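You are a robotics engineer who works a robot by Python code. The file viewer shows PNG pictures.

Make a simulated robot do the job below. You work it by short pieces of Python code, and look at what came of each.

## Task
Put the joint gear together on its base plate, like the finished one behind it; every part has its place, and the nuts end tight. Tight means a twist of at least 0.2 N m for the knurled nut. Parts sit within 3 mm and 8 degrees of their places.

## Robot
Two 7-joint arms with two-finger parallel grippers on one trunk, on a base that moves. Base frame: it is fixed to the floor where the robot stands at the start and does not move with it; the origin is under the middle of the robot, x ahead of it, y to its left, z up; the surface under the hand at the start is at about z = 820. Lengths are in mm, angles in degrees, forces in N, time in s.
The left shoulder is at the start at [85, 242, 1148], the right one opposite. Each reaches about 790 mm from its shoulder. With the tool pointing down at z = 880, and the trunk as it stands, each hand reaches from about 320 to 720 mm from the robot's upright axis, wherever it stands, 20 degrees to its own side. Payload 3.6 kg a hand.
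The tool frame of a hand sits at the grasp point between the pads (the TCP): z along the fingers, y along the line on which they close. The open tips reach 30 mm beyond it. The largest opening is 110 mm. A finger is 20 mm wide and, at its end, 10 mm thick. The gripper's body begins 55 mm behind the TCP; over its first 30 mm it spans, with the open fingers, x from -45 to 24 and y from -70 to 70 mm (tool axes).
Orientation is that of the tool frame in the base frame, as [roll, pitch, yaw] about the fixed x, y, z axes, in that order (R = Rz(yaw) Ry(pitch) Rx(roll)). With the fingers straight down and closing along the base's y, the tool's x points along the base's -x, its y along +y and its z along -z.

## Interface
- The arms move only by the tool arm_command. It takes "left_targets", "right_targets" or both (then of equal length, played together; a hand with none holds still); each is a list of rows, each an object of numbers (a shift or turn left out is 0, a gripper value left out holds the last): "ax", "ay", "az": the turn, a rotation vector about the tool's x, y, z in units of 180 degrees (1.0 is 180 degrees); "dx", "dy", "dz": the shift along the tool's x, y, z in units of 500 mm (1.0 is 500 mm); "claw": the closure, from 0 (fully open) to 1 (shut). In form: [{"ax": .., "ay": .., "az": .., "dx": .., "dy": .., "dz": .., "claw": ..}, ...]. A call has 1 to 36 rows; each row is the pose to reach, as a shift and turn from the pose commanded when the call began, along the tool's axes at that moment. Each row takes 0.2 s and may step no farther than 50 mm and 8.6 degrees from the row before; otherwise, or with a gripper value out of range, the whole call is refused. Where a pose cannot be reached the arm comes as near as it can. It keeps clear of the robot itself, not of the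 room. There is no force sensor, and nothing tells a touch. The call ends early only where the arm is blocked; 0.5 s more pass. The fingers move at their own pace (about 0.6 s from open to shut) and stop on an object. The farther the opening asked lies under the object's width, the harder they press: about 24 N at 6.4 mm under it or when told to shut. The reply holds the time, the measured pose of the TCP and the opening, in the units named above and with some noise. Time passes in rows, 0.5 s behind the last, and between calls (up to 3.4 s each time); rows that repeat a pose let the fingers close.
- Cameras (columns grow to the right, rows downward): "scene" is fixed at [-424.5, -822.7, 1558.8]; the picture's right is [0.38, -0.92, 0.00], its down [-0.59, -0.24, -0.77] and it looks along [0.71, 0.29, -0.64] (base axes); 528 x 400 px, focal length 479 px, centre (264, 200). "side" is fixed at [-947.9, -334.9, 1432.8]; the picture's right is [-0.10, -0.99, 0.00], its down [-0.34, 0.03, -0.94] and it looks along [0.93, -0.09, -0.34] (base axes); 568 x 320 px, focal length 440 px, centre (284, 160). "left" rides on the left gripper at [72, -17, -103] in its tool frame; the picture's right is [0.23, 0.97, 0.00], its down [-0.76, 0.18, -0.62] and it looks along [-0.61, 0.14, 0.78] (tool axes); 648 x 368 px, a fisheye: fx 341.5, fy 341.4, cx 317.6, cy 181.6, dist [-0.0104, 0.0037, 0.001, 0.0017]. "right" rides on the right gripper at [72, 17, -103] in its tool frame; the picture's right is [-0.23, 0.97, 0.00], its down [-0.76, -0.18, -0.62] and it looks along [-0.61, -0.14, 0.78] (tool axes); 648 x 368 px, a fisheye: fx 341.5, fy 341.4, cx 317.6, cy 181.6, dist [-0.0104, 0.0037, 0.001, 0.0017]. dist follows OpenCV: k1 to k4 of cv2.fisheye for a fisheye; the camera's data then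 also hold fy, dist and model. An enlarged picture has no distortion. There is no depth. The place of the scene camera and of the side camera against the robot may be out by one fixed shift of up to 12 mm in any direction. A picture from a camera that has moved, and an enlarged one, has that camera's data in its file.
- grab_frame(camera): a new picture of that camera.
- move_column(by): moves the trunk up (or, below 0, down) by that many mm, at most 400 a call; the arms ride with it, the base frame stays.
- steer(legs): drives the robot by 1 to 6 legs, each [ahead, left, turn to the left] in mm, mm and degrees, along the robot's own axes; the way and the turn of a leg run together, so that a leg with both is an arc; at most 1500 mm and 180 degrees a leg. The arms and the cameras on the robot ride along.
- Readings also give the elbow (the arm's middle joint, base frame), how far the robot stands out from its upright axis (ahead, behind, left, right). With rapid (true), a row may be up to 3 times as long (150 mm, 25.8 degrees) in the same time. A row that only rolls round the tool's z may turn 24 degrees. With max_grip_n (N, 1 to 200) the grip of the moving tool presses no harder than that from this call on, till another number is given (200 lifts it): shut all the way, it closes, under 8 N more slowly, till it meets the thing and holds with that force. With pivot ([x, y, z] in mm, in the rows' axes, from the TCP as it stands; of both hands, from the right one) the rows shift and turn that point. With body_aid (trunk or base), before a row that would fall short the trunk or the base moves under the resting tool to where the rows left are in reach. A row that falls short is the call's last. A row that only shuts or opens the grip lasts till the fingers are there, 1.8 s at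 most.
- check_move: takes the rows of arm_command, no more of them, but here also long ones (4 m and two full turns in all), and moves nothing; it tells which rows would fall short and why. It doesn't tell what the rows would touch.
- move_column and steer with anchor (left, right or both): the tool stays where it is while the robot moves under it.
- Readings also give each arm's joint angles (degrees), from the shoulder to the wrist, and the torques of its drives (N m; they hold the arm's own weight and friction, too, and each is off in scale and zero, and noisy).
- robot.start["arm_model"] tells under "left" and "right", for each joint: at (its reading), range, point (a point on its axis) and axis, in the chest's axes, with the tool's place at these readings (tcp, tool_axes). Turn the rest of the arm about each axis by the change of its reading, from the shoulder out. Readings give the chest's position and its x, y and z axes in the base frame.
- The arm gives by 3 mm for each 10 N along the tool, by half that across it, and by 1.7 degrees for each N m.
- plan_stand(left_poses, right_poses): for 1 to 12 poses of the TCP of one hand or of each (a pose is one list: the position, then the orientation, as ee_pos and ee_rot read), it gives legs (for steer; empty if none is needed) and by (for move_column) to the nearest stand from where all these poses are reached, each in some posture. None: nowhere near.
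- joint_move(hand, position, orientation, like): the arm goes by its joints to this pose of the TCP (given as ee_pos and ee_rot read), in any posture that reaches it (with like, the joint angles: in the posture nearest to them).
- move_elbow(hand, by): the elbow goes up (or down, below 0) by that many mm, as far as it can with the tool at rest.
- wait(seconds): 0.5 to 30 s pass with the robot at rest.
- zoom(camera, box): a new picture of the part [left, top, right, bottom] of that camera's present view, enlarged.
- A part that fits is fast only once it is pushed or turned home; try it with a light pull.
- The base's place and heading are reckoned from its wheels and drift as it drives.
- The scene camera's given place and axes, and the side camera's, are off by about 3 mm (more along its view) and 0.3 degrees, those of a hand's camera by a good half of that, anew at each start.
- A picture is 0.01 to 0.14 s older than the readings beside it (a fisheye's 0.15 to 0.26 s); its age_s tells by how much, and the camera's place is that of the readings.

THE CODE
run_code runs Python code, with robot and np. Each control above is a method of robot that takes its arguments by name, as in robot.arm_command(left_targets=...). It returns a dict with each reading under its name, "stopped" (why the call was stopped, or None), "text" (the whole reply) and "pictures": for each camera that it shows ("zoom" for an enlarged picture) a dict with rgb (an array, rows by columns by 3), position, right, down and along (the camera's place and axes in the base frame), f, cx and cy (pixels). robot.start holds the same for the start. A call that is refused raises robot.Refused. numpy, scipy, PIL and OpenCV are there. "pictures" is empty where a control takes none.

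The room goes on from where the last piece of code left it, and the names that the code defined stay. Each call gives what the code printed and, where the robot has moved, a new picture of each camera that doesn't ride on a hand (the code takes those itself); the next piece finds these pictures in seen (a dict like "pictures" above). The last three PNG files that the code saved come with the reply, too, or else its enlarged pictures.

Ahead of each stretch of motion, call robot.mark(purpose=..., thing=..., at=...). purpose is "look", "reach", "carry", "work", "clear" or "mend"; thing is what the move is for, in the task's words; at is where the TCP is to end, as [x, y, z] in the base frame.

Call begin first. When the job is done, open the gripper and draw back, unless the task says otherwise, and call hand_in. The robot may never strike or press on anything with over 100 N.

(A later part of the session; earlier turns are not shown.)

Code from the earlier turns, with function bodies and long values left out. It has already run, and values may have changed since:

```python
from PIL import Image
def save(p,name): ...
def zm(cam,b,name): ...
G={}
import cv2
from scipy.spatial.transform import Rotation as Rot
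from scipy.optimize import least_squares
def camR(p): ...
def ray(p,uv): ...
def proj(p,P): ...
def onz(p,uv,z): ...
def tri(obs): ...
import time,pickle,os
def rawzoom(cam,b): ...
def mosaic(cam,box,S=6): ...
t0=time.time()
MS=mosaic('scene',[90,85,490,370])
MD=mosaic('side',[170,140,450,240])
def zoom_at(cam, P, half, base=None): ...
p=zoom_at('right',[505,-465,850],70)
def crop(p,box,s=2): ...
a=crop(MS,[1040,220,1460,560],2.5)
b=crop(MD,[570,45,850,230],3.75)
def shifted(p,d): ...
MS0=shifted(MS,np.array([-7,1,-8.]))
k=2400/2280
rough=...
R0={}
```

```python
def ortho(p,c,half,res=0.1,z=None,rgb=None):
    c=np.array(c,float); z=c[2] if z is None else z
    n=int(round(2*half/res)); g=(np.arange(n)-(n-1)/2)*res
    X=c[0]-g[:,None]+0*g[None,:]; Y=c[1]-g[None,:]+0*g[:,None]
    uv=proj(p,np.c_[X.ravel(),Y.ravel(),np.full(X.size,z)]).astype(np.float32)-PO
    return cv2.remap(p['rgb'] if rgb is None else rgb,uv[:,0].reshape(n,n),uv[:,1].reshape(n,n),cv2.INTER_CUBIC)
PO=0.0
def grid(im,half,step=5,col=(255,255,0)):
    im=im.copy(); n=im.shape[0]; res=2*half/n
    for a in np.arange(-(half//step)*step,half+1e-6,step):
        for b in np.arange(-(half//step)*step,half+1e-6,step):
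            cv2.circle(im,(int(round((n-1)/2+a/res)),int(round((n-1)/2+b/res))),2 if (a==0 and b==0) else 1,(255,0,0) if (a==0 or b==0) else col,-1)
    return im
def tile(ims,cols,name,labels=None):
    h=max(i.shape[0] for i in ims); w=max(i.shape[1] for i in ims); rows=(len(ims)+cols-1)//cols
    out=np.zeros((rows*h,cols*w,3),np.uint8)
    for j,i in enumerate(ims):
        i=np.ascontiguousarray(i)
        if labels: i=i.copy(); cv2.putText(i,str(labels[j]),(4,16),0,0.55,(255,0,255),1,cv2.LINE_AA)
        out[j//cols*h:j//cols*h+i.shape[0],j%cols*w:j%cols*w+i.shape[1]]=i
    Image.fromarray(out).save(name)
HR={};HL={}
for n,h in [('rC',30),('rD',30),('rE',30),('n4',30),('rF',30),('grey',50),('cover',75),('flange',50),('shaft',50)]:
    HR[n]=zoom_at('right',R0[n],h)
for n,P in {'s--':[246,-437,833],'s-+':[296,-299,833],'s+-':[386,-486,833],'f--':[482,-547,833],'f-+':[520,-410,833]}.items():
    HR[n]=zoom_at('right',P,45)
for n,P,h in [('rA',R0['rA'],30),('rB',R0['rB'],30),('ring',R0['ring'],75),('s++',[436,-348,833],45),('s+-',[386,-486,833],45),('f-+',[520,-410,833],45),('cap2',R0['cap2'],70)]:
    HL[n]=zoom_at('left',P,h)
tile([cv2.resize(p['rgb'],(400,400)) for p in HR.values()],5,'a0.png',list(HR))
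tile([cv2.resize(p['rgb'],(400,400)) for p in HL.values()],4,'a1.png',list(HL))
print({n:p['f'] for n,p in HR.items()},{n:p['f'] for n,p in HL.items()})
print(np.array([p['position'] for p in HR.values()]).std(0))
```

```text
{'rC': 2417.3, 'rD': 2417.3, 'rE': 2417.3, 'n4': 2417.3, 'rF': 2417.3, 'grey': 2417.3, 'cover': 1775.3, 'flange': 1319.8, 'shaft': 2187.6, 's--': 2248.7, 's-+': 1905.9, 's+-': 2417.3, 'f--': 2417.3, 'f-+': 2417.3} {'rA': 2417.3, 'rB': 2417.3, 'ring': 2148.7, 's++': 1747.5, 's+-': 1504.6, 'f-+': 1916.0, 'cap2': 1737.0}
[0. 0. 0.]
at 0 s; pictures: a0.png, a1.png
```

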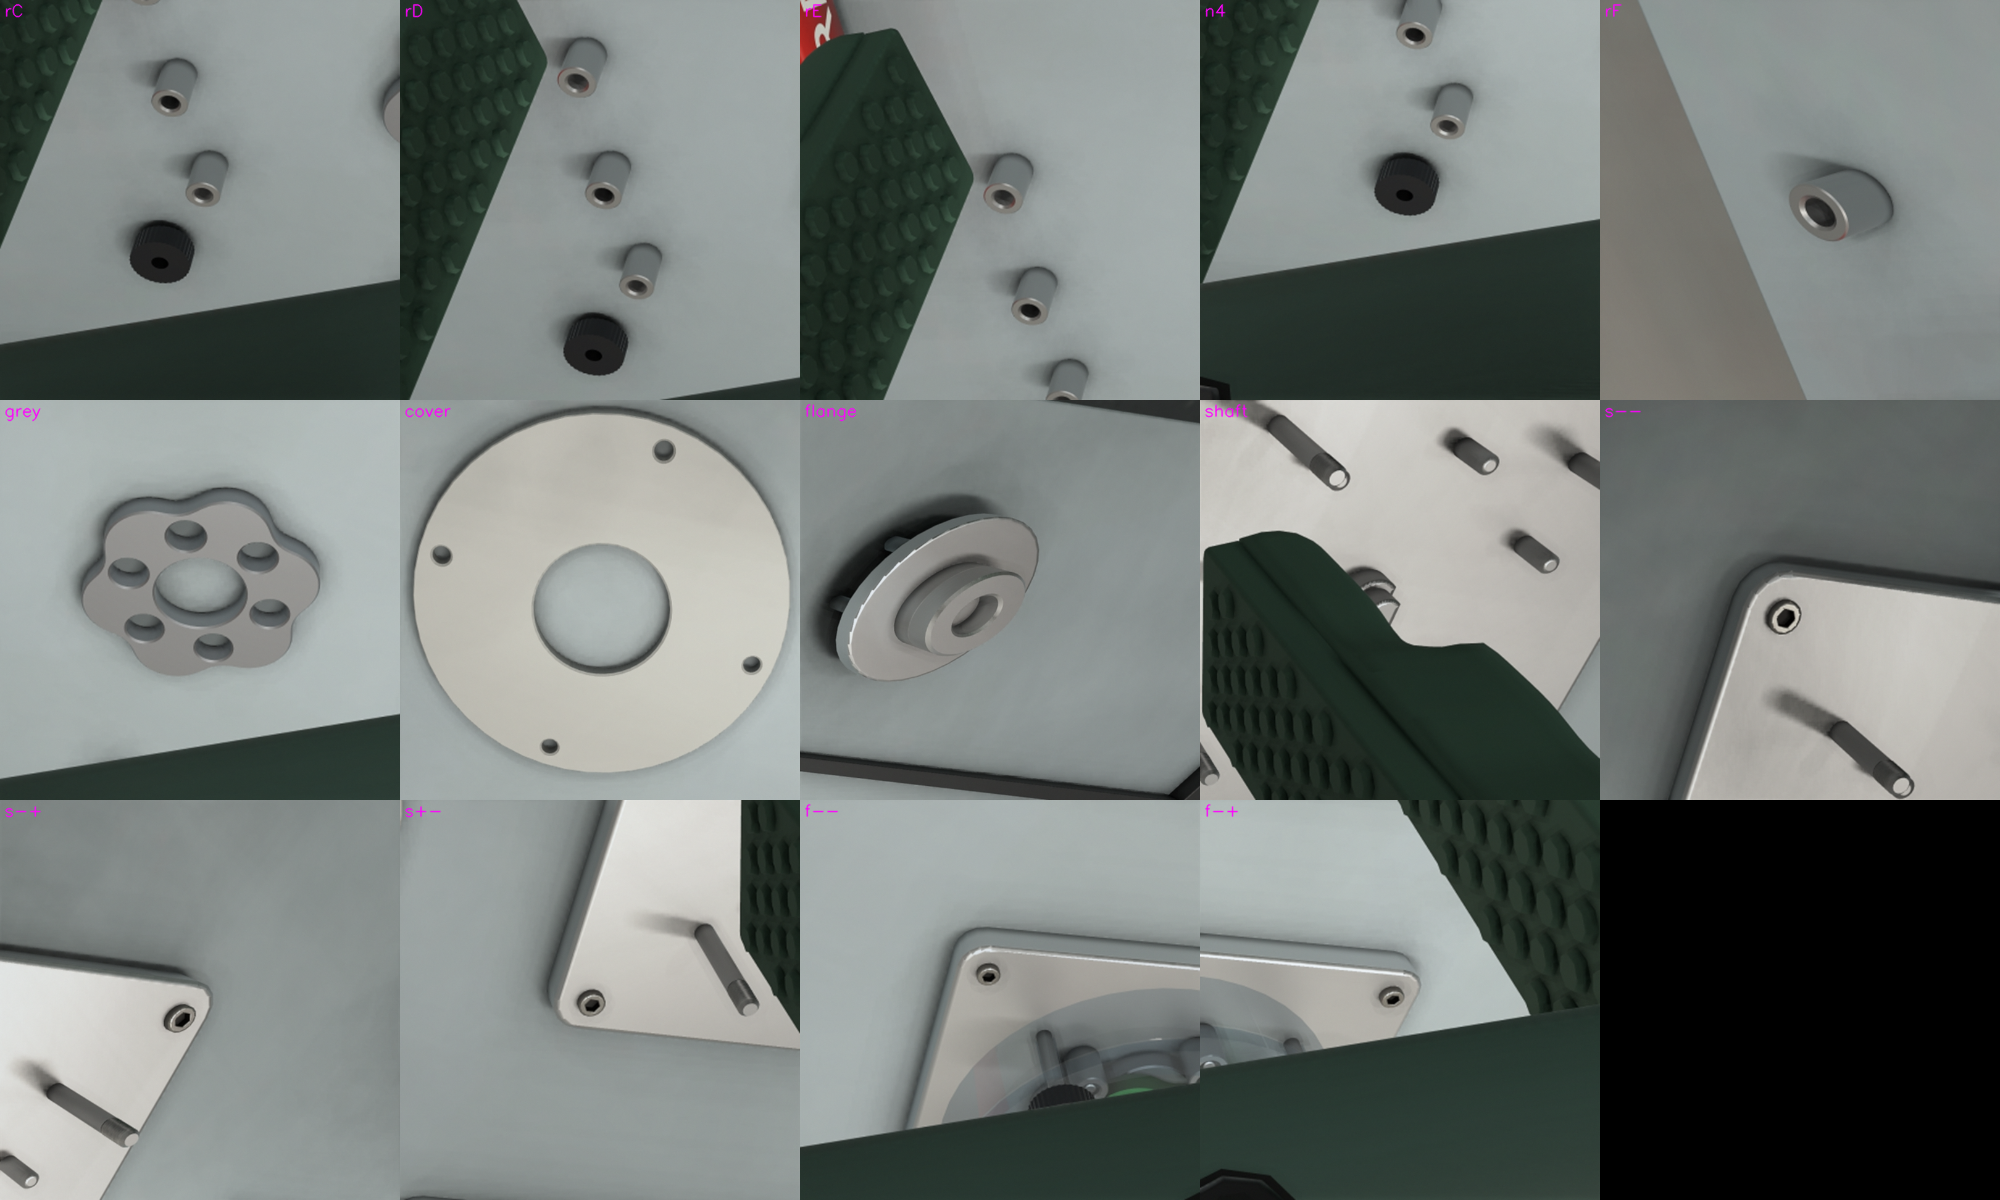

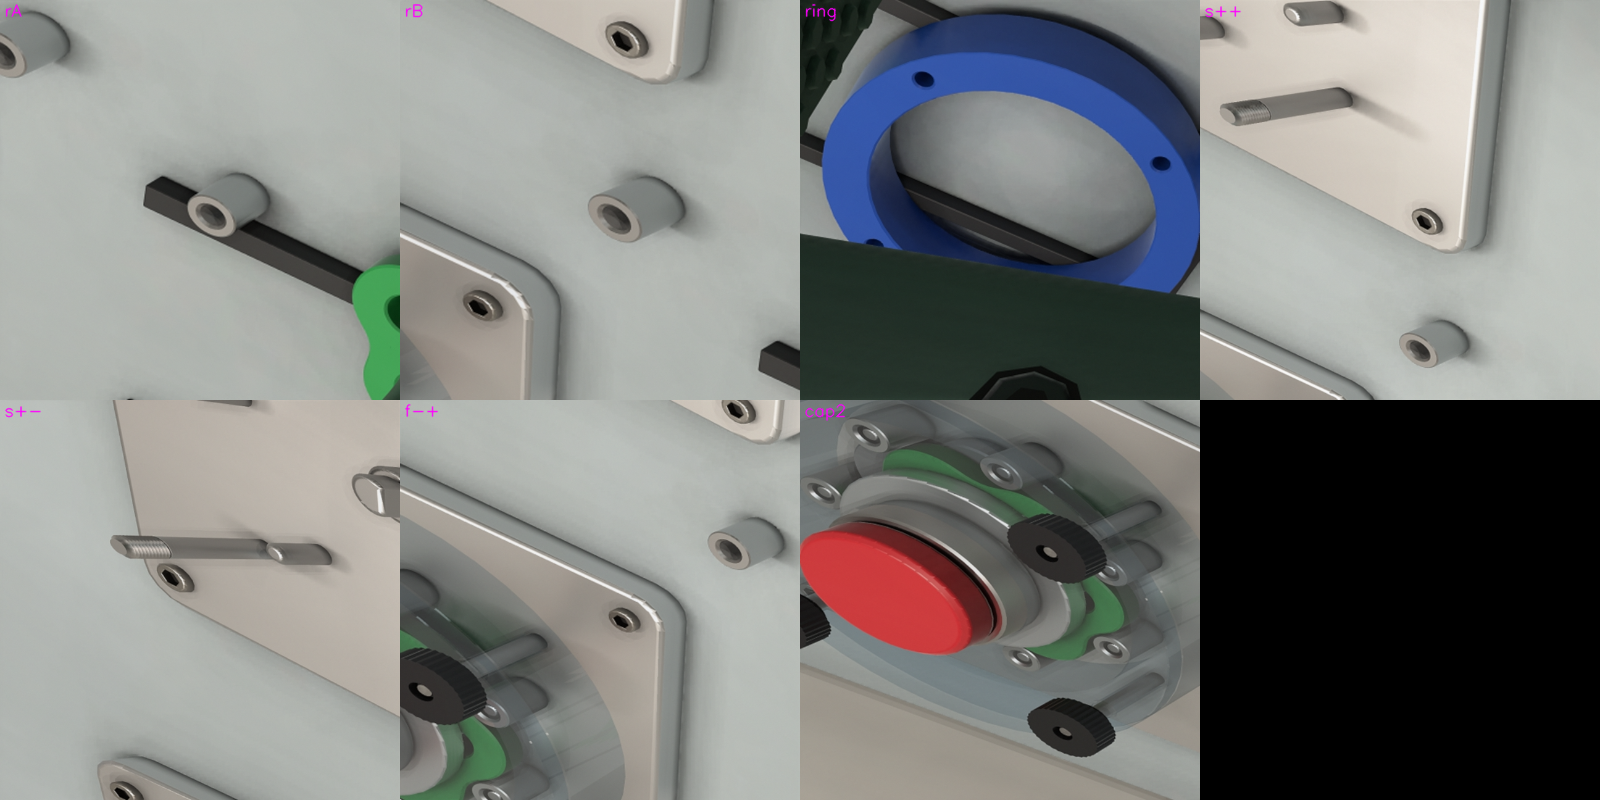

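```python
for p in HR.values(): p['cam']='right'
for p in HL.values(): p['cam']='left'
def corr(p,d):
    q=dict(p); R=camR(p); U,_,Vt=np.linalg.svd(R); R=U@Vt
    q['position']=np.array(p['position'],float)+R.T@np.array(d[:3])
    R2=Rot.from_rotvec(np.radians(d[3:6])).as_matrix()@R
    q['right'],q['down'],q['along']=R2; return q
OB=[]
kk=648/400
for n,pic,u,v in [('rC','rC',203,194),('rD','rC',170,102),('n4','rC',160,262),('rE','rE',203,198),('rF','rF',219,213),('grey','grey',200,193),
  ('c0','cover',263,51),('c1','cover',42,155),('c2','cover',150,346),('c3','cover',351,265),('flange','flange',174,214),('s--','s--',183,217),('t--','s--',302,386),('s-+','s-+',181,218),('t-+','s-+',131,340),('s+-','s+-',191,203),('t+-','s+-',350,209),('f--','f--',188,175),('f-+','f-+',191,198)]:
    OB.append((n,HR[pic],np.array([u,v])*kk,1.5))
for n,pic,u,v in [('rA','rA',211,215),('rB','rB',213,217),('f-+','rB',80,306),('s++','rB',225,40),('h0','ring',123,79),('h1','ring',360,163),('t++','s++',29,116),('s+-','s+-',173,178),('t+-','s+-',120,147)]:
    OB.append((n,HL[pic],np.array([u,v])*kk,1.5))
for n,(u,v) in dict(rA=(768,363),rB=(823,426),rC=(1771,664),rD=(1736,729),rE=(1682,800),rF=(1905,1413),rG=(1665,1512),n1=(819,1008),n2=(943,1104),n3=(1676,516),n4=(1866,642),c3=(1103,752),c2=(1337,782),c0=(1063,916),c1=(1313,950),flange=(256,484),h1=(399,132),h2=(521,62),h3=(653,110),h0=(532,184),grey=(1479,620),**{'s-+':(491,639),'s--':(738,802),'s+-':(995,623),'f-+':(953,411),'f--':(1204,541),'f+-':(1404,397),'t-+':(574,554),'t--':(733,652),'t+-':(900,543),'t++':(740,454)}).items():
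    OB.append((n,MS,np.array([u,v])*k,1.0))
for n,(u,v) in dict(rA=(405,202),rC=(1200,197),rD=(1213,226),rE=(1218,260),rF=(1608,452),rG=(1539,520),n1=(815,472),n2=(945,490),n3=(1071,154),n4=(1237,181),c3=(847,330),c2=(1005,309),c1=(1078,379),c0=(911,402),flange=(126,312),h3=(174,91),h0=(129,142),**{'s-+':(370,370),'s--':(645,400),'s+-':(713,286),'s++':(461,262),'f-+':(563,201),'f--':(802,222),'f+-':(848,138),'t-+':(434,280),'t--':(607,297),'t+-':(653,228),'t++':(490,213)}).items():
    OB.append((n,MD,np.array([u,v],float),1.0))
names=sorted({o[0] for o in OB}); names=[n for n in names if sum(o[0]==n for o in OB)>1]
X0=np.array([tri([(o[1],o[2]) for o in OB if o[0]==n])[0] for n in names])
cams=['scene','side','left','right']
def res(x,show=False):
    D={c:x[6*i:6*i+6] for i,c in enumerate(cams)}; sh=x[24:27]; X=x[27:].reshape(-1,3); r=[]
    for n,p,uv,s in OB:
        if n not in names: continue
        q=corr(p,D[p['cam']])
        if p['cam'] in('scene','side'): q['position']=q['position']+sh
        e=proj(q,X[names.index(n)])[0]-uv; r+=list(e/s)
        if show and np.linalg.norm(e)>2*s: print(n,p['cam'],e)
    for c in cams:
        s=1 if c in('scene','side') else 0.55
        r+=list(D[c]/np.array([2,2,3,.2,.2,.2])/s)
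    r+=list(sh/7)
    return np.array(r)
sol=least_squares(res,np.r_[np.zeros(27),X0.ravel()],loss='soft_l1'); res(sol.x,True)
print(sol.x[:24].reshape(4,6),sol.x[24:27],np.sqrt(np.mean(sol.fun**2)))
PT=dict(zip(names,sol.x[27:].reshape(-1,3)))
for n in names: print(n,PT[n])
```

```text
[[-0.12  0.37  1.65  0.09  0.13 -0.08]
 [ 0.37 -0.17 -1.22  0.19  0.08 -0.09]
 [-0.07 -0.14  0.57  0.02 -0.01 -0.06]
 [ 0.1   0.25 -0.73  0.18  0.07  0.05]] [-3.47 -1.43 -5.62] 0.3958557441807101
c0 [ 244.99 -572.93  826.1 ]
c1 [ 263.53 -663.97  825.81]
c2 [ 354.69 -645.45  825.55]
c3 [ 336.51 -554.42  825.51]
f+- [ 612.45 -598.79  831.91]
f-+ [ 523.01 -410.47  832.11]
f-- [ 472.3  -549.36  833.23]
flange [ 322.87 -172.32  860.39]
grey [ 467.71 -672.05  830.16]
h0 [ 600.19 -146.94  851.77]
h1 [620.92 -56.03 851.4 ]
h3 [ 691.19 -167.4   851.91]
n1 [ 163.75 -511.11  832.03]
n2 [ 139.53 -569.55  832.06]
n3 [ 568.47 -733.89  832.23]
n4 [ 512.37 -823.99  832.16]
rA [ 522.15 -316.15  835.53]
rB [ 485.11 -362.08  835.64]
rC [ 476.91 -790.41  837.08]
rD [ 431.42 -784.73  837.1 ]
rE [ 382.23 -773.49  837.4 ]
rF [ 133.91 -892.18  837.44]
rG [  70.99 -831.42  838.58]
s++ [ 437.25 -347.59  831.77]
s+- [ 387.14 -486.86  832.51]
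s-+ [ 297.92 -297.87  832.8 ]
s-- [ 248.16 -437.08  832.8 ]
t++ [ 402.56 -364.    875.38]
t+- [ 370.93 -451.8   875.97]
t-+ [ 315.48 -331.99  874.88]
t-- [ 284.16 -419.57  875.02]
at 0 s; pictures: none, as the robot has not moved
```

```python
groups=[['c0','c1','c2','c3'],['f+-','f-+','f--','s++','s+-','s-+','s--'],['n1','n2','n3','n4'],['rA','rB','rC','rD','rE','rF','rG'],['t++','t+-','t-+','t--']]
def res2(x):
    r=list(res(x)); X=x[27:].reshape(-1,3)
    for g in groups:
        z=X[[names.index(n) for n in g],2]; r+=list((z-z.mean())/0.1)
    return np.array(r)
sol=least_squares(res2,sol.x,loss='soft_l1'); res(sol.x,True)
print(sol.x[:24].reshape(4,6),sol.x[24:27],np.sqrt(np.mean(sol.fun**2)))
PT=dict(zip(names,sol.x[27:].reshape(-1,3)))
for n in names: print(n,PT[n])
CAL={c:sol.x[6*i:6*i+6].copy() for i,c in enumerate(cams)}; SH=sol.x[24:27].copy()
def C(p):
    q=corr(p,CAL[p['cam']])
    if p['cam'] in('scene','side'): q['position']=q['position']+SH
    return q
S=C(MS);D=C(MD)
ctr=np.mean([PT[n] for n in ['s++','s+-','s-+','s--']],0); print(ctr)
def at(n,z,half,p=None,res=None):
    p=S if p is None else p
    c=onz(S,np.array(rough[n][:2])*k,z)[0]; print(n,c)
    return grid(ortho(p,c,half,res or half/250),half)
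tile([at('grey',829,45),at('grey',829,45,C(HR['grey'])),at('green',837,45),at('camL',829,20),at('camS',829,20),at('bear',833,30)],3,'a0.png')
tile([grid(ortho(S,[*ctr[:2],z],60,0.15),60) for z in (829.5,847)]+[grid(ortho(S,[*ctr[:2],z],15,0.0375),15) for z in (839,848)],2,'a1.png')
```

```text
t-- side [-1.05 -1.79]
[[ 0.26  0.13  1.11  0.02  0.22 -0.13]
 [ 0.1   0.2  -1.47  0.12  0.13 -0.22]
 [-0.27 -0.15  0.77  0.06  0.   -0.08]
 [ 0.29  0.2  -1.18  0.2  -0.02  0.02]] [-3.88 -2.22 -6.34] 0.43567540572289093
c0 [ 245.3  -572.01  825.99]
c1 [ 263.67 -663.12  825.98]
c2 [ 354.72 -644.54  825.97]
c3 [ 336.57 -553.5   825.98]
f+- [ 611.41 -597.91  833.3 ]
f-+ [ 522.57 -409.55  833.31]
f-- [ 472.86 -548.32  833.31]
flange [ 322.61 -171.54  861.66]
grey [ 468.04 -671.1   830.33]
h0 [ 598.81 -146.47  854.02]
h1 [619.01 -56.06 854.22]
h3 [ 690.23 -166.67  853.97]
n1 [ 163.94 -510.22  832.21]
n2 [ 139.65 -568.72  832.2 ]
n3 [ 569.12 -732.96  832.21]
n4 [ 512.72 -823.1   832.2 ]
rA [ 521.56 -315.29  837.03]
rB [ 484.68 -361.13  837.03]
rC [ 477.34 -789.57  837.03]
rD [ 431.81 -783.9   837.03]
rE [ 382.81 -772.75  837.04]
rF [ 134.14 -891.56  837.03]
rG [  72.06 -830.93  837.04]
s++ [ 436.91 -346.52  833.3 ]
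s+- [ 387.07 -485.92  833.3 ]
s-+ [ 298.05 -296.75  833.32]
s-- [ 248.17 -436.15  833.31]
t++ [ 402.41 -363.1   876.45]
t+- [ 370.91 -451.    876.5 ]
t-+ [ 314.92 -331.52  876.45]
t-- [ 283.67 -419.05  876.45]
[ 342.55 -391.34  833.31]
grey [ 470.33 -670.97  829.  ]
grey [ 470.33 -670.97  829.  ]
green [ 556.92 -241.83  837.  ]
camL [ 128.72 -634.89  829.  ]
camS [ 585.06 -663.45  829.  ]
bear [ 459.01 -933.91  833.  ]
at 0 s; pictures: a0.png, a1.png
```

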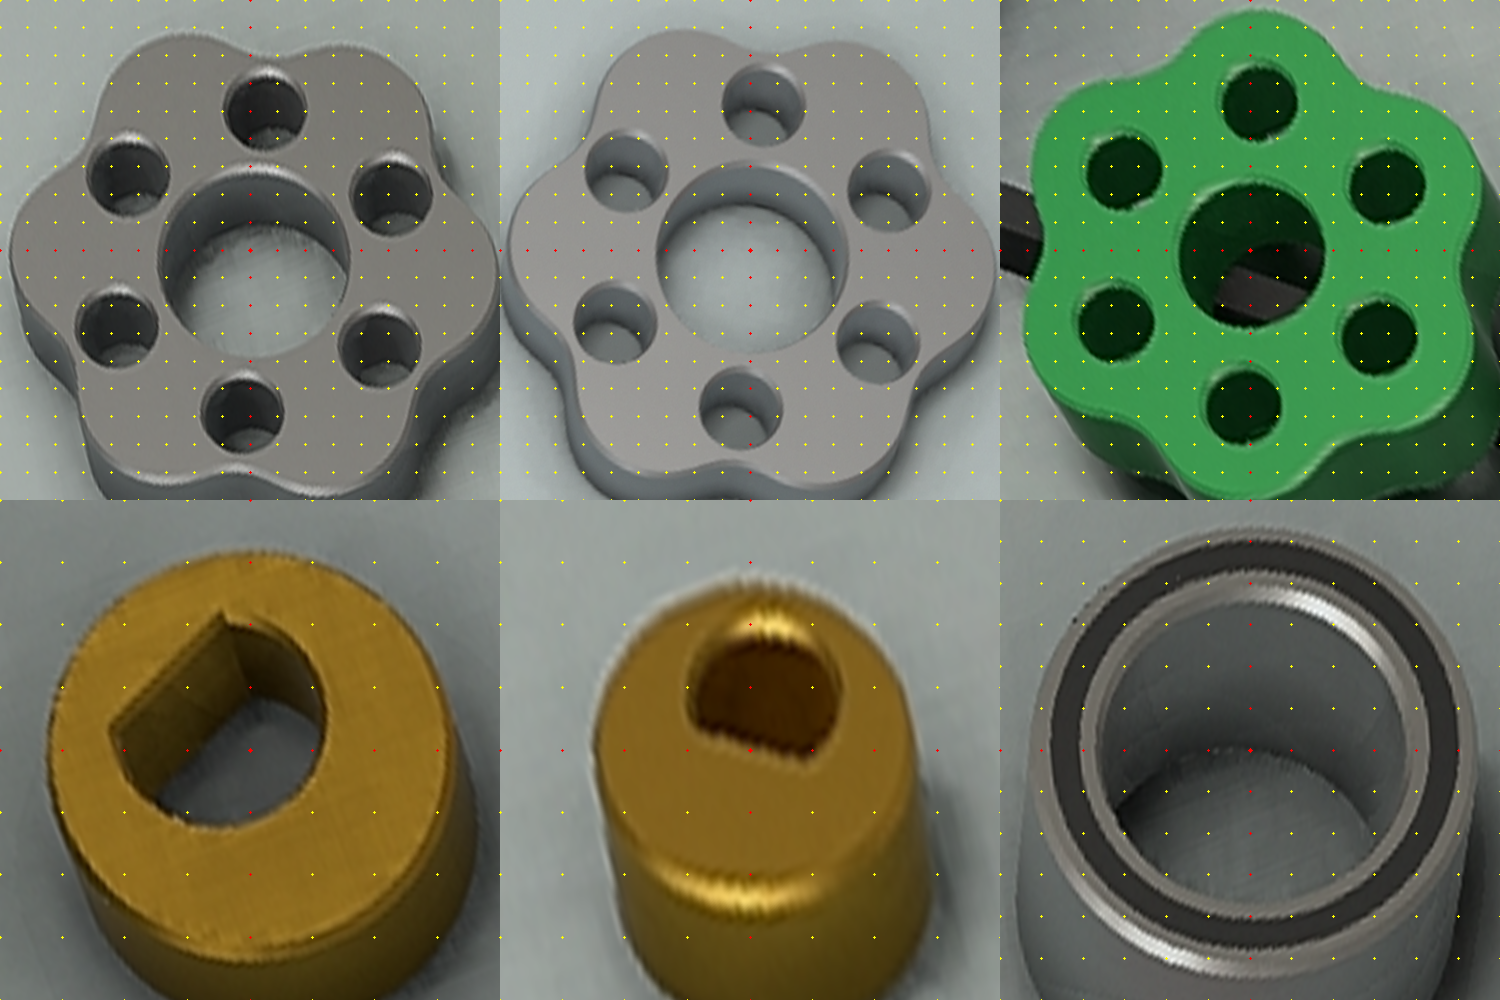

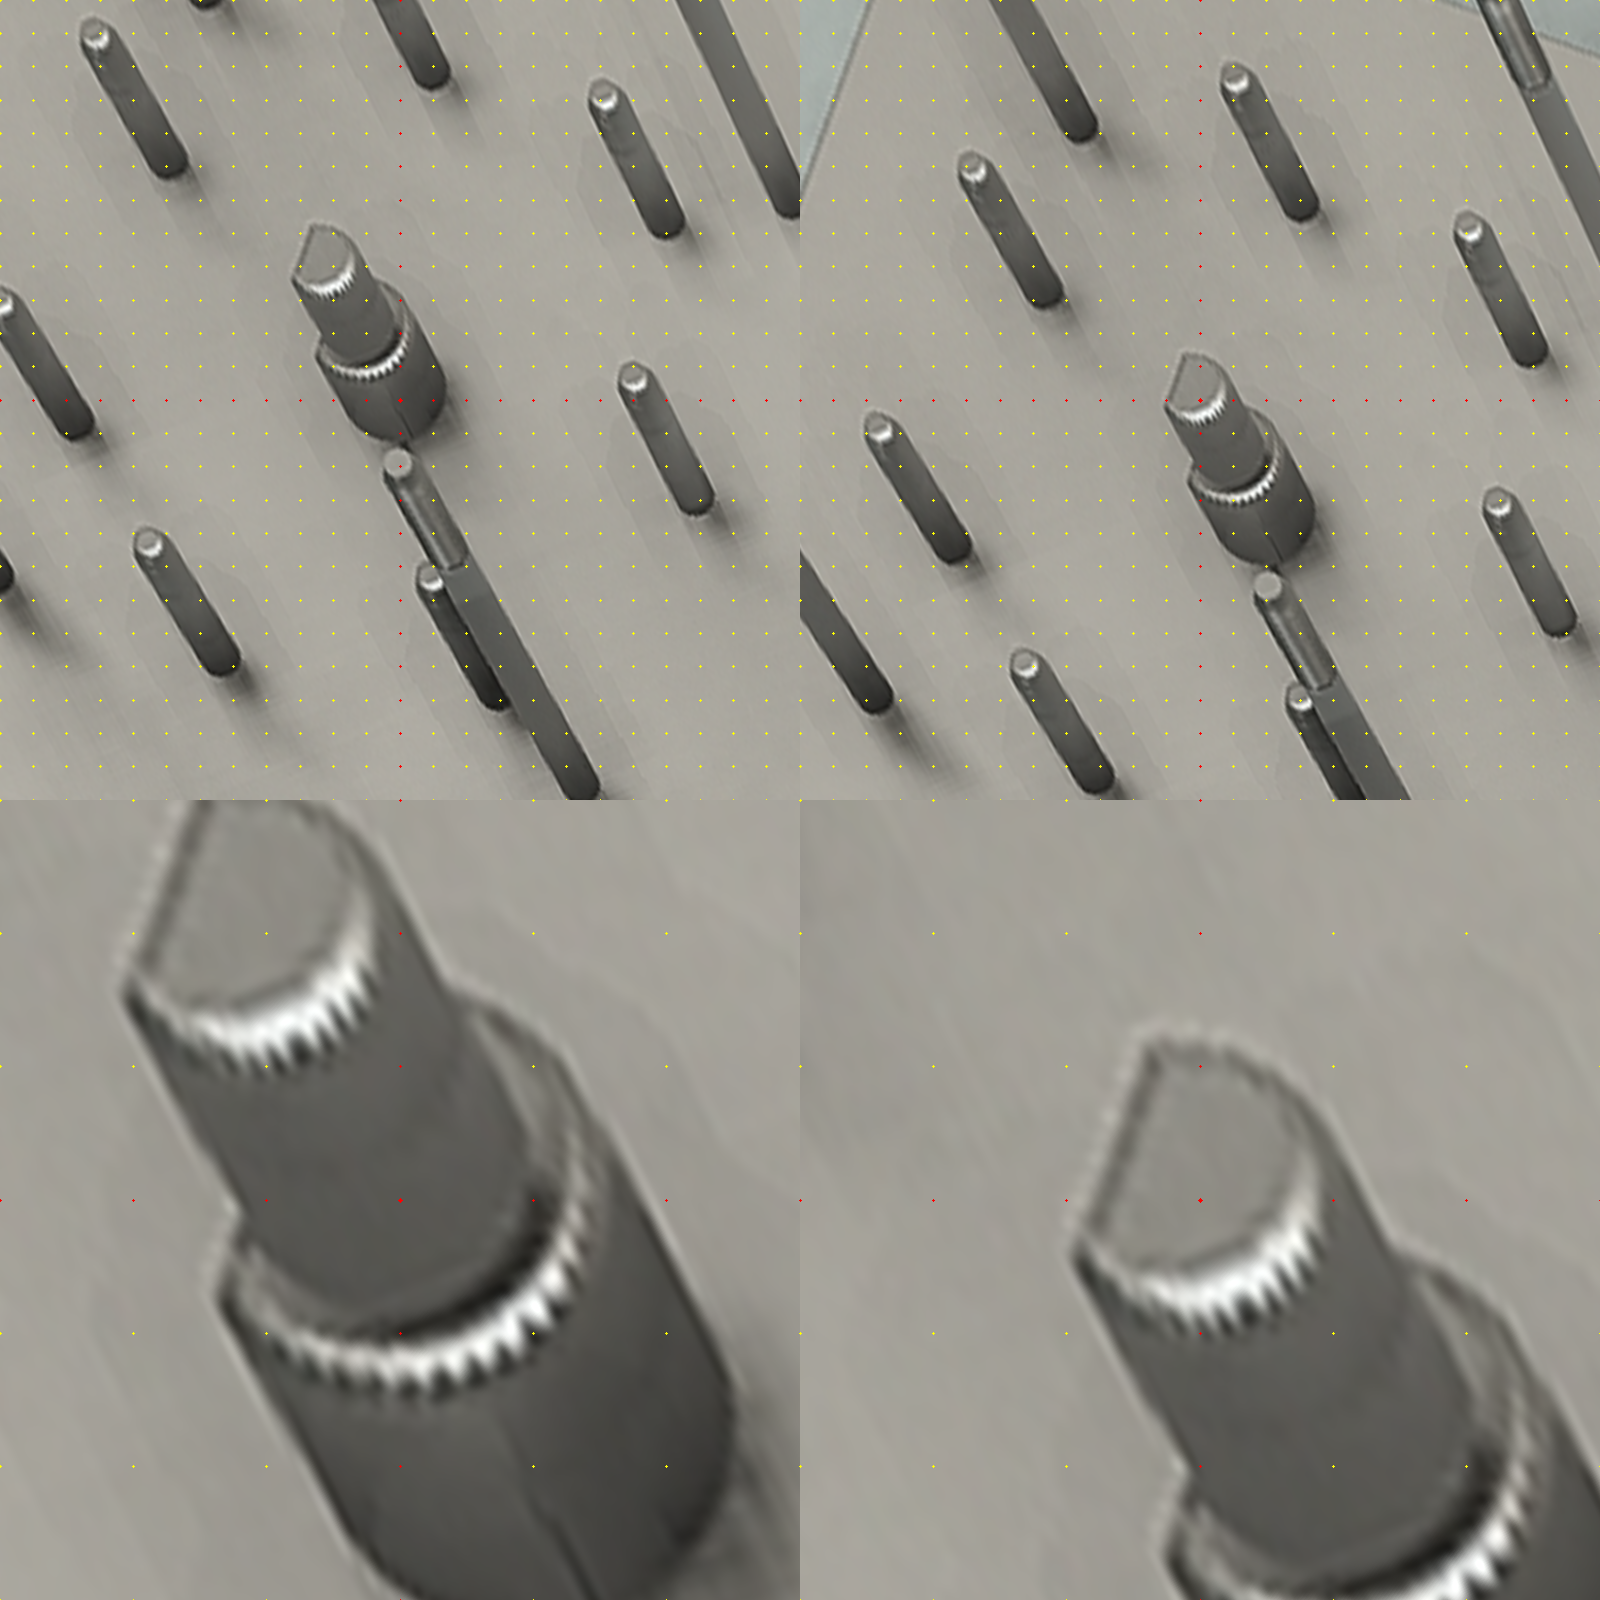

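```python
def elev(p,c,hw,z0,z1,res=0.08):
    # view on the vertical plane through c, facing the camera
    c=np.array(c,float); d=c[:2]-p['position'][:2]; d/=np.linalg.norm(d); rt=np.array([d[1],-d[0]])
    a=np.arange(-hw,hw,res); z=np.arange(z1,z0,-res)
    A,ZZ=np.meshgrid(a,z); P=np.c_[c[0]+rt[0]*A.ravel(),c[1]+rt[1]*A.ravel(),ZZ.ravel()]
    uv=proj(p,P).astype(np.float32)-PO
    im=cv2.remap(p['rgb'],uv[:,0].reshape(A.shape),uv[:,1].reshape(A.shape),cv2.INTER_CUBIC)
    return im
def circ(c,r,z,n=90,a0=0,a1=360):
    t=np.radians(np.linspace(a0,a1,n)); return np.c_[c[0]+r*np.cos(t),c[1]+r*np.sin(t),np.full(n,z)]
def view(p,curves,c=None,half=None,size=600,col=(255,255,0),dots=True):
    if c is None:
        uv=proj(p,np.vstack(curves)); lo,hi=uv.min(0),uv.max(0); m=(lo+hi)/2; h=(hi-lo).max()/2*1.15+3
    else:
        m=proj(p,c)[0]; h=np.abs(proj(p,np.array(c)+half*np.array(p['right']))[0]-m).max()
    s=size/(2*h); M=np.array([[s,0,size/2-s*(m[0]-PO)],[0,s,size/2-s*(m[1]-PO)]])
    im=cv2.warpAffine(p['rgb'],M,(size,size),flags=cv2.INTER_CUBIC)
    for j,cv in enumerate(curves):
        q=(proj(p,cv)-m)*s+size/2
        cc=col if isinstance(col,tuple) else col[j]
        for x,y in q:
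            if 0<=x<size-1 and 0<=y<size-1: cv2.circle(im,(int(x*16),int(y*16)),12,cc,-1,cv2.LINE_AA,4)
    return im
def cyl(c,*rz,n=40): return [circ(c,r,z,n) for r,z in rz]
T=820.5
def both(curves,extra=[]): return [view(p,curves,size=480) for p in [S,D]+extra]
ims=[]
ims+=both(cyl(PT['rF'],(6,T),(6,837),(3.3,837)))
ims+=both(cyl(PT['n2'],(11,T+3),(11,832.2),(3,832.2),(7,T)))
cap=onz(S,np.array(rough['cap'][:2])*k,840)[0];print(cap,tri([(S,np.array([1478,1310])*k),(D,(1354,480))]))
cap=tri([(S,np.array([1478,1310])*k),(D,(1354,480))])[0]
ims+=both(cyl(cap,(24,cap[2]),(24,cap[2]-10),(8,T)))
bear=tri([(S,np.array([2137,791])*k),(D,(1446,203))]);print(bear);bear=bear[0]
ims+=both(cyl(bear,(26,bear[2]),(20,bear[2]),(26,T)))
fl=PT['flange']
ims+=both(cyl(fl,(20,fl[2]),(8,fl[2]),(20,fl[2]-15),(36,fl[2]-15),(36,fl[2]-22),(27,T)),[C(HR['flange'])])
rc=(PT['h1']+PT['h3'])/2
ims+=[view(S,cyl(rc,(74,854),(56,854),(74,828)),size=480)]
tile(ims,4,'a0.png')
```

```text
[ 118.33 -761.33  840.  ] (array([ 122.57, -761.2 ,  835.68]), [0.35167798338180367, 0.35167798338154704])
(array([ 455.54, -933.61,  835.65]), [0.16500268180635216, 0.16500268180660332])
at 0 s; pictures: a0.png
```

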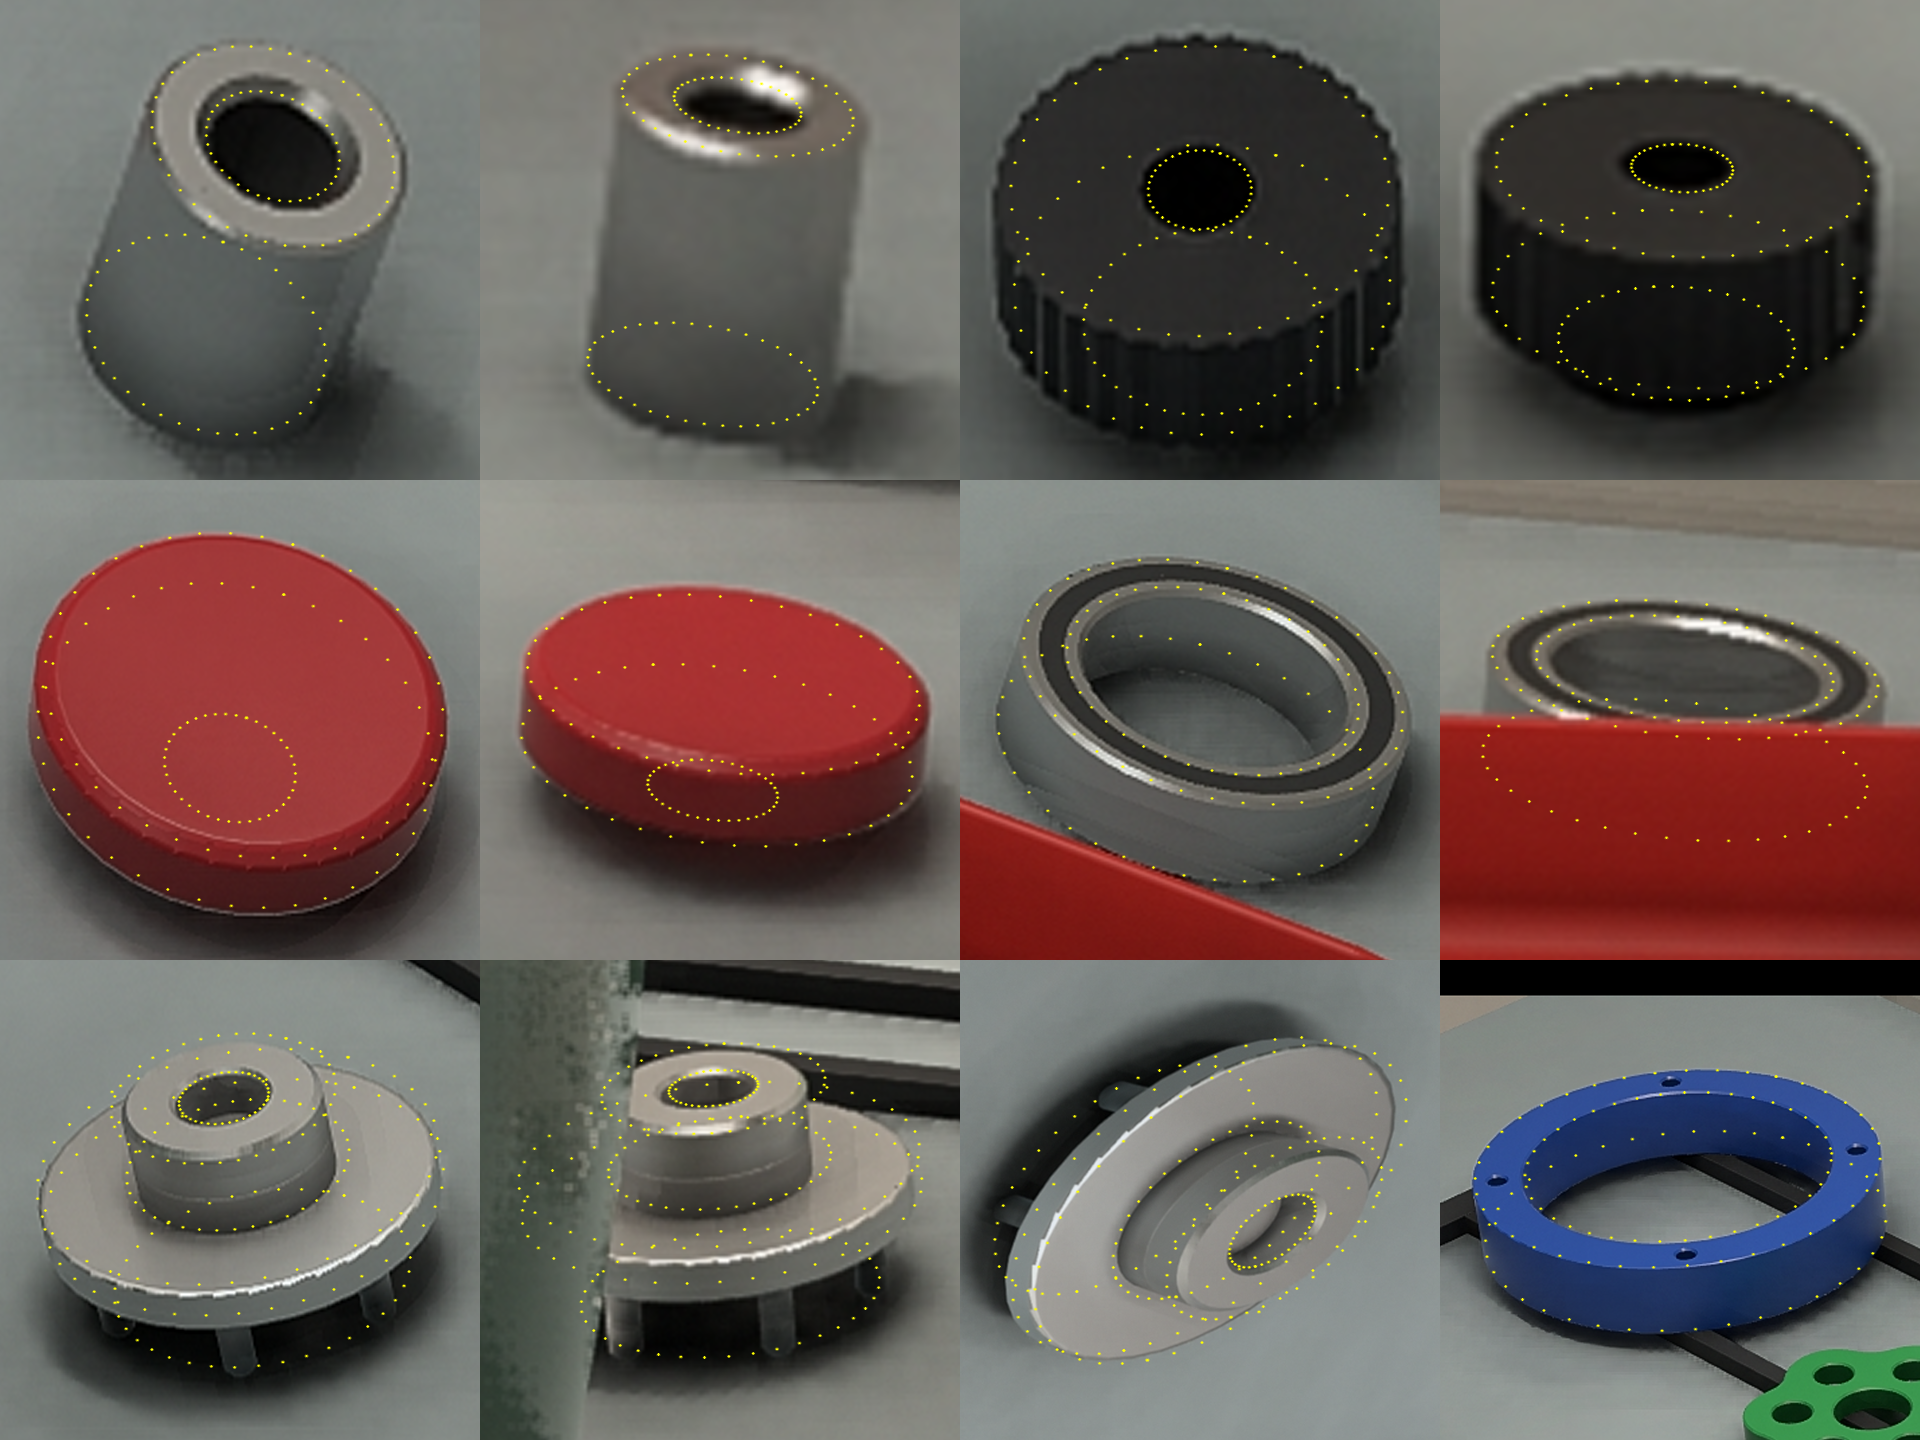

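```python
TH=np.radians(-19.7); U=np.array([np.cos(TH),np.sin(TH),0]); V=np.array([-np.sin(TH),np.cos(TH),0])
def uv_(P): return np.array([np.dot(P[:2],U[:2]),np.dot(P[:2],V[:2])])
POS={n:PT[n].copy() for n in ['rA','rB','rC','rD','rE','rF','rG','n1','n2','n3','n4','flange','grey']}
POS.update(cap=cap,bear=bear,ring=rc,cover=np.mean([PT['c%d'%i] for i in range(4)],0),camL=np.array([128.7,-634.9,829]),camS=np.array([585,-663.4,829]),green=np.array([556.9,-241.8,837]),plate=ctr)
for n,P in POS.items(): print(n,P,uv_(P))
print('edge',[uv_(onz(S,np.array(x)*k,T)[0]) for x in [(0,558),(700,1075),(1445,1620),(2278,1130),(1880,1620),(1300,275),(2278,715),(370,5),(160,120)]])
def pose(P,yaw=-20,z=852): return [float(P[0]),float(P[1]),z,180,0,180+yaw]
def ps(L,R):
    try:
        r=robot.plan_stand(**({'left_poses':[pose(POS[n]) for n in L]} if L else {}),**({'right_poses':[pose(POS[n]) for n in R]} if R else {}))
        print(L,R,'->',r['text'][:300])
    except robot.Refused as e: print('ref',e)
ps(['plate','ring','flange','green','rA'],['plate','bear','n3','camS','n1','camL','rG','rF'])
ps([],['plate','bear','n3','camS'])
ps([],['plate','n1','camL','rG','rF','cap'])
ps(['plate','ring','flange','green','rA'],['plate','n1','camL','rG','rF','cap'])
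ps(['plate','ring','green','rA'],['plate','n3','camS','rC','grey'])
```

```text
rA [ 521.56 -315.29  837.03] [ 597.32 -121.02]
rB [ 484.68 -361.13  837.03] [ 578.04 -176.61]
rC [ 477.34 -789.57  837.03] [ 715.56 -582.44]
rD [ 431.81 -783.9   837.03] [ 670.79 -592.46]
rE [ 382.81 -772.75  837.04] [ 620.9  -598.48]
rF [ 134.14 -891.56  837.03] [ 426.83 -794.16]
rG [  72.06 -830.93  837.04] [ 347.94 -758.  ]
n1 [ 163.94 -510.22  832.21] [ 326.34 -425.1 ]
n2 [ 139.65 -568.72  832.2 ] [ 323.19 -488.36]
n3 [ 569.12 -732.96  832.21] [ 782.89 -498.22]
n4 [ 512.72 -823.1   832.2 ] [ 760.17 -602.09]
flange [ 322.61 -171.54  861.66] [361.56 -52.75]
grey [ 468.04 -671.1   830.33] [ 666.87 -474.04]
cap [ 122.57 -761.2   835.68] [ 371.99 -675.33]
bear [ 455.54 -933.61  835.65] [ 743.6 -725.4]
ring [ 654.62 -111.36  854.1 ] [653.84 115.82]
cover [ 300.06 -608.29  825.98] [ 487.55 -471.54]
camL [ 128.7 -634.9  829. ] [ 335.19 -554.36]
camS [ 585.  -663.4  829. ] [ 774.39 -427.37]
green [ 556.9 -241.8  837. ] [605.81 -39.92]
plate [ 342.55 -391.34  833.31] [ 454.42 -252.96]
edge [array([282.58,  37.87]), array([ 282.87, -408.47]), array([ 284.46, -725.44]), array([ 629.89, -831.73]), array([ 369.78, -820.08]), array([ 846.7 , -245.02]), array([ 843.7 , -743.93]), array([720.66, 340.82]), array([558.09, 316.49])]
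['plate', 'ring', 'flange', 'green', 'rA'] ['plate', 'bear', 'n3', 'camS', 'n1', 'camL', 'rG', 'rF'] -> legs: None
by: None
[] ['plate', 'bear', 'n3', 'camS'] -> legs: [[0.0, -375.0, 0.0], [0.0, 0.0, 15.0]]
by: 0.0
[] ['plate', 'n1', 'camL', 'rG', 'rF', 'cap'] -> legs: [[-150.0, -225.0, 0.0]]
by: 0.0
['plate', 'ring', 'flange', 'green', 'rA'] ['plate', 'n1', 'camL', 'rG', 'rF', 'cap'] -> legs: [[75.0, -225.0, 0.0], [0.0, 0.0, -30.0]]
by: 100.0
['plate', 'ring', 'green', 'rA'] ['plate', 'n3', 'camS', 'rC', 'grey'] -> legs: [[75.0, -225.0, 0.0], [0.0, 0.0, -15.0]]
by: 0.0
at 0 s; pictures: scene, side
```

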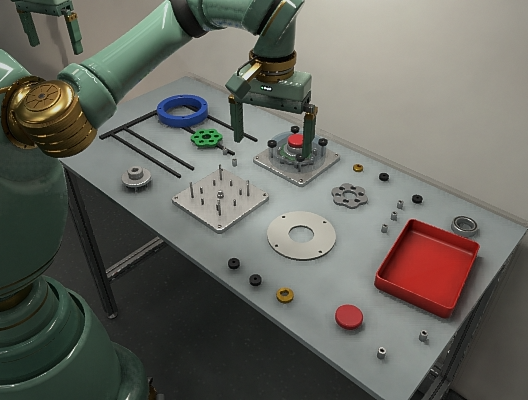

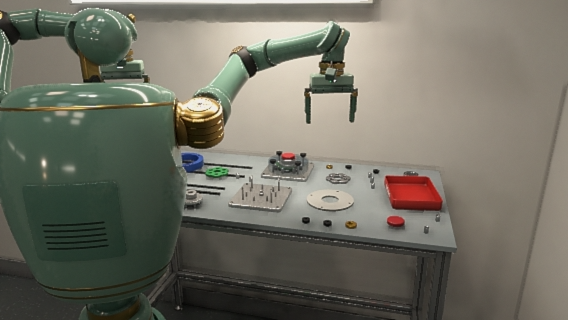

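```python
p=rawzoom('scene',[0,100,300,400]);p['cam']='scene';save(p,'a0.png');A0=C(p)
p=rawzoom('side',[0,60,300,320]);p['cam']='side';save(p,'a1.png');A1=C(p)
sb=robot.start['pictures']['scene']; sb['cam']='scene'; SB=C(sb)
for uv in [(62,170),(66,200),(64,230),(57,255),(45,275),(60,290),(90,310),(110,345),(140,365),(150,390)]:
    d=ray(SB,uv)[0]; o=SB['position']; t=-np.dot(o[:2],d[:2])/np.dot(d[:2],d[:2]); P=o+t*d; print(uv,P,np.hypot(*P[:2]))
```

```text
(62, 170) [ 153.65 -128.18  964.27] 200.09268373688676
(66, 200) [ 146.09 -118.67  886.06] 188.2146768961948
(64, 230) [129.52 -99.47 804.1 ] 163.31256938242336
(57, 255) [106.11 -75.58 735.59] 130.27911009180733
(45, 275) [ 75.4  -48.87 686.27] 89.85636818081191
(60, 290) [ 88.6  -59.77 621.37] 106.87851037967113
(90, 310) [123.44 -92.92 515.66] 154.5010710836133
(110, 345) [ 134.79 -105.35  345.24] 171.08230815556394
(140, 365) [ 173.16 -155.37  212.47] 232.6454419102264
(150, 390) [ 176.93 -161.14   59.73] 239.31206616904507
at 0 s; pictures: a0.png, a1.png
```

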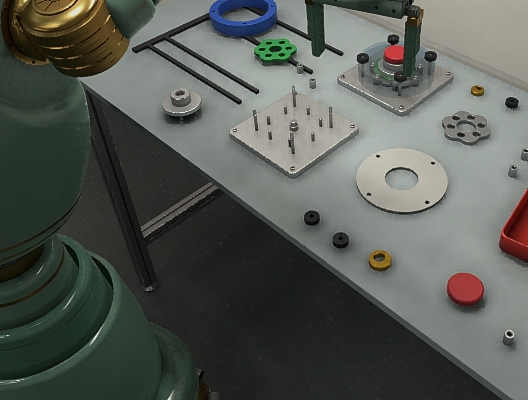

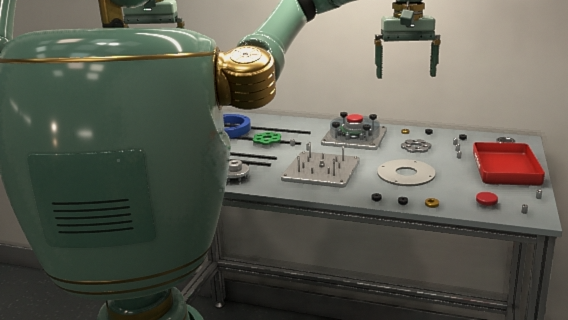

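```python
ST={'r':robot.start}
def Rrpy(a): return Rot.from_euler('xyz',a,degrees=True).as_matrix()
def Rdown(yaw): return Rrpy([180,0,180+yaw])
def rows_from(p0,R0,poses,claws=None):
    rows=[]
    for i,(p,R) in enumerate(poses):
        d=R0.T@(np.array(p)-p0)/500; a=Rot.from_matrix(R0.T@R).as_rotvec()/np.pi
        r=dict(dx=float(d[0]),dy=float(d[1]),dz=float(d[2]),ax=float(a[0]),ay=float(a[1]),az=float(a[2]))
        if claws is not None and claws[i] is not None: r['claw']=float(claws[i])
        rows.append(r)
    return rows
s=robot.start; p0=np.array(s['right_ee_pos']); R0_=Rrpy(s['right_ee_rot'])
for P in [(660,-242,852),(675,-242,852),(690,-242,852),(720,-242,852),(760,-242,852),(820,-242,852),(260,-242,852),(215,-242,852),(215,-300,852),(215,-130,852)]:
    r=robot.check_move(right_targets=rows_from(p0,R0_,[((P[0],P[1],950),Rdown(0)),(P,Rdown(0))])); print(P,r['text'])
print(r.keys())
```

```text
(660, -242, 852) every row is in reach
(675, -242, 852) every row is in reach
(690, -242, 852) right hand would fall short: row 2 (row 2: the arm is stretched; short by 73.0 mm and 0.0 degrees; the last pose is in reach with the trunk moved by -150.0 mm; with body_aid the robot looks for a place from which the rows are in reach)
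(720, -242, 852) right hand would fall short: row 1, 2 (row 1: the arm is stretched; short by 38.0 mm and 0.0 degrees; the last pose is in reach with the trunk moved by -200.0 mm; with body_aid the robot looks for a place from which the rows are in reach)
(760, -242, 852) right hand would fall short: row 1, 2 (row 1: the arm is stretched; short by 88.0 mm and 0.0 degrees; the last pose is in reach with the trunk moved by -200.0 mm; with body_aid the robot looks for a place from which the rows are in reach)
(820, -242, 852) right hand would fall short: row 1, 2 (row 1: the arm is stretched; short by 160.0 mm and 0.0 degrees; no clear posture reaches the last pose from here; it does with the base 200.0 mm ahead and 0.0 to the left; with body_aid the robot looks for a place from which the rows are in reach)
(260, -242, 852) right hand would fall short: row 1, 2 (row 1: joint 4 at its end (1 is at the shoulder); short by 202.0 mm and 0.0 degrees; the last pose is in reach with the trunk moved by 50.0 mm; with body_aid the robot looks for a place from which the rows are in reach)
(215, -242, 852) right hand would fall short: row 1, 2 (row 1: joint 4 at its end (1 is at the shoulder); short by 214.0 mm and 0.0 degrees; the last pose is in reach with the trunk moved by 100.0 mm; with body_aid the robot looks for a place from which the rows are in reach)
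(215, -300, 852) right hand would fall short: row 1, 2 (row 1: joint 4 at its end (1 is at the shoulder); short by 162.0 mm and 0.0 degrees; the last pose is in reach with the trunk moved by 100.0 mm; with body_aid the robot looks for a place from which the rows are in reach)
(215, -130, 852) right hand would fall short: row 1, 2 (row 1: joint 4 at its end (1 is at the shoulder); short by 315.0 mm and 0.0 degrees; the last pose is in reach with the trunk moved by 100.0 mm; with body_aid the robot looks for a place from which the rows are in reach)
dict_keys(['stopped', 'text', 'right hand would fall short', 'pictures'])
at 0 s; pictures: scene, side
```

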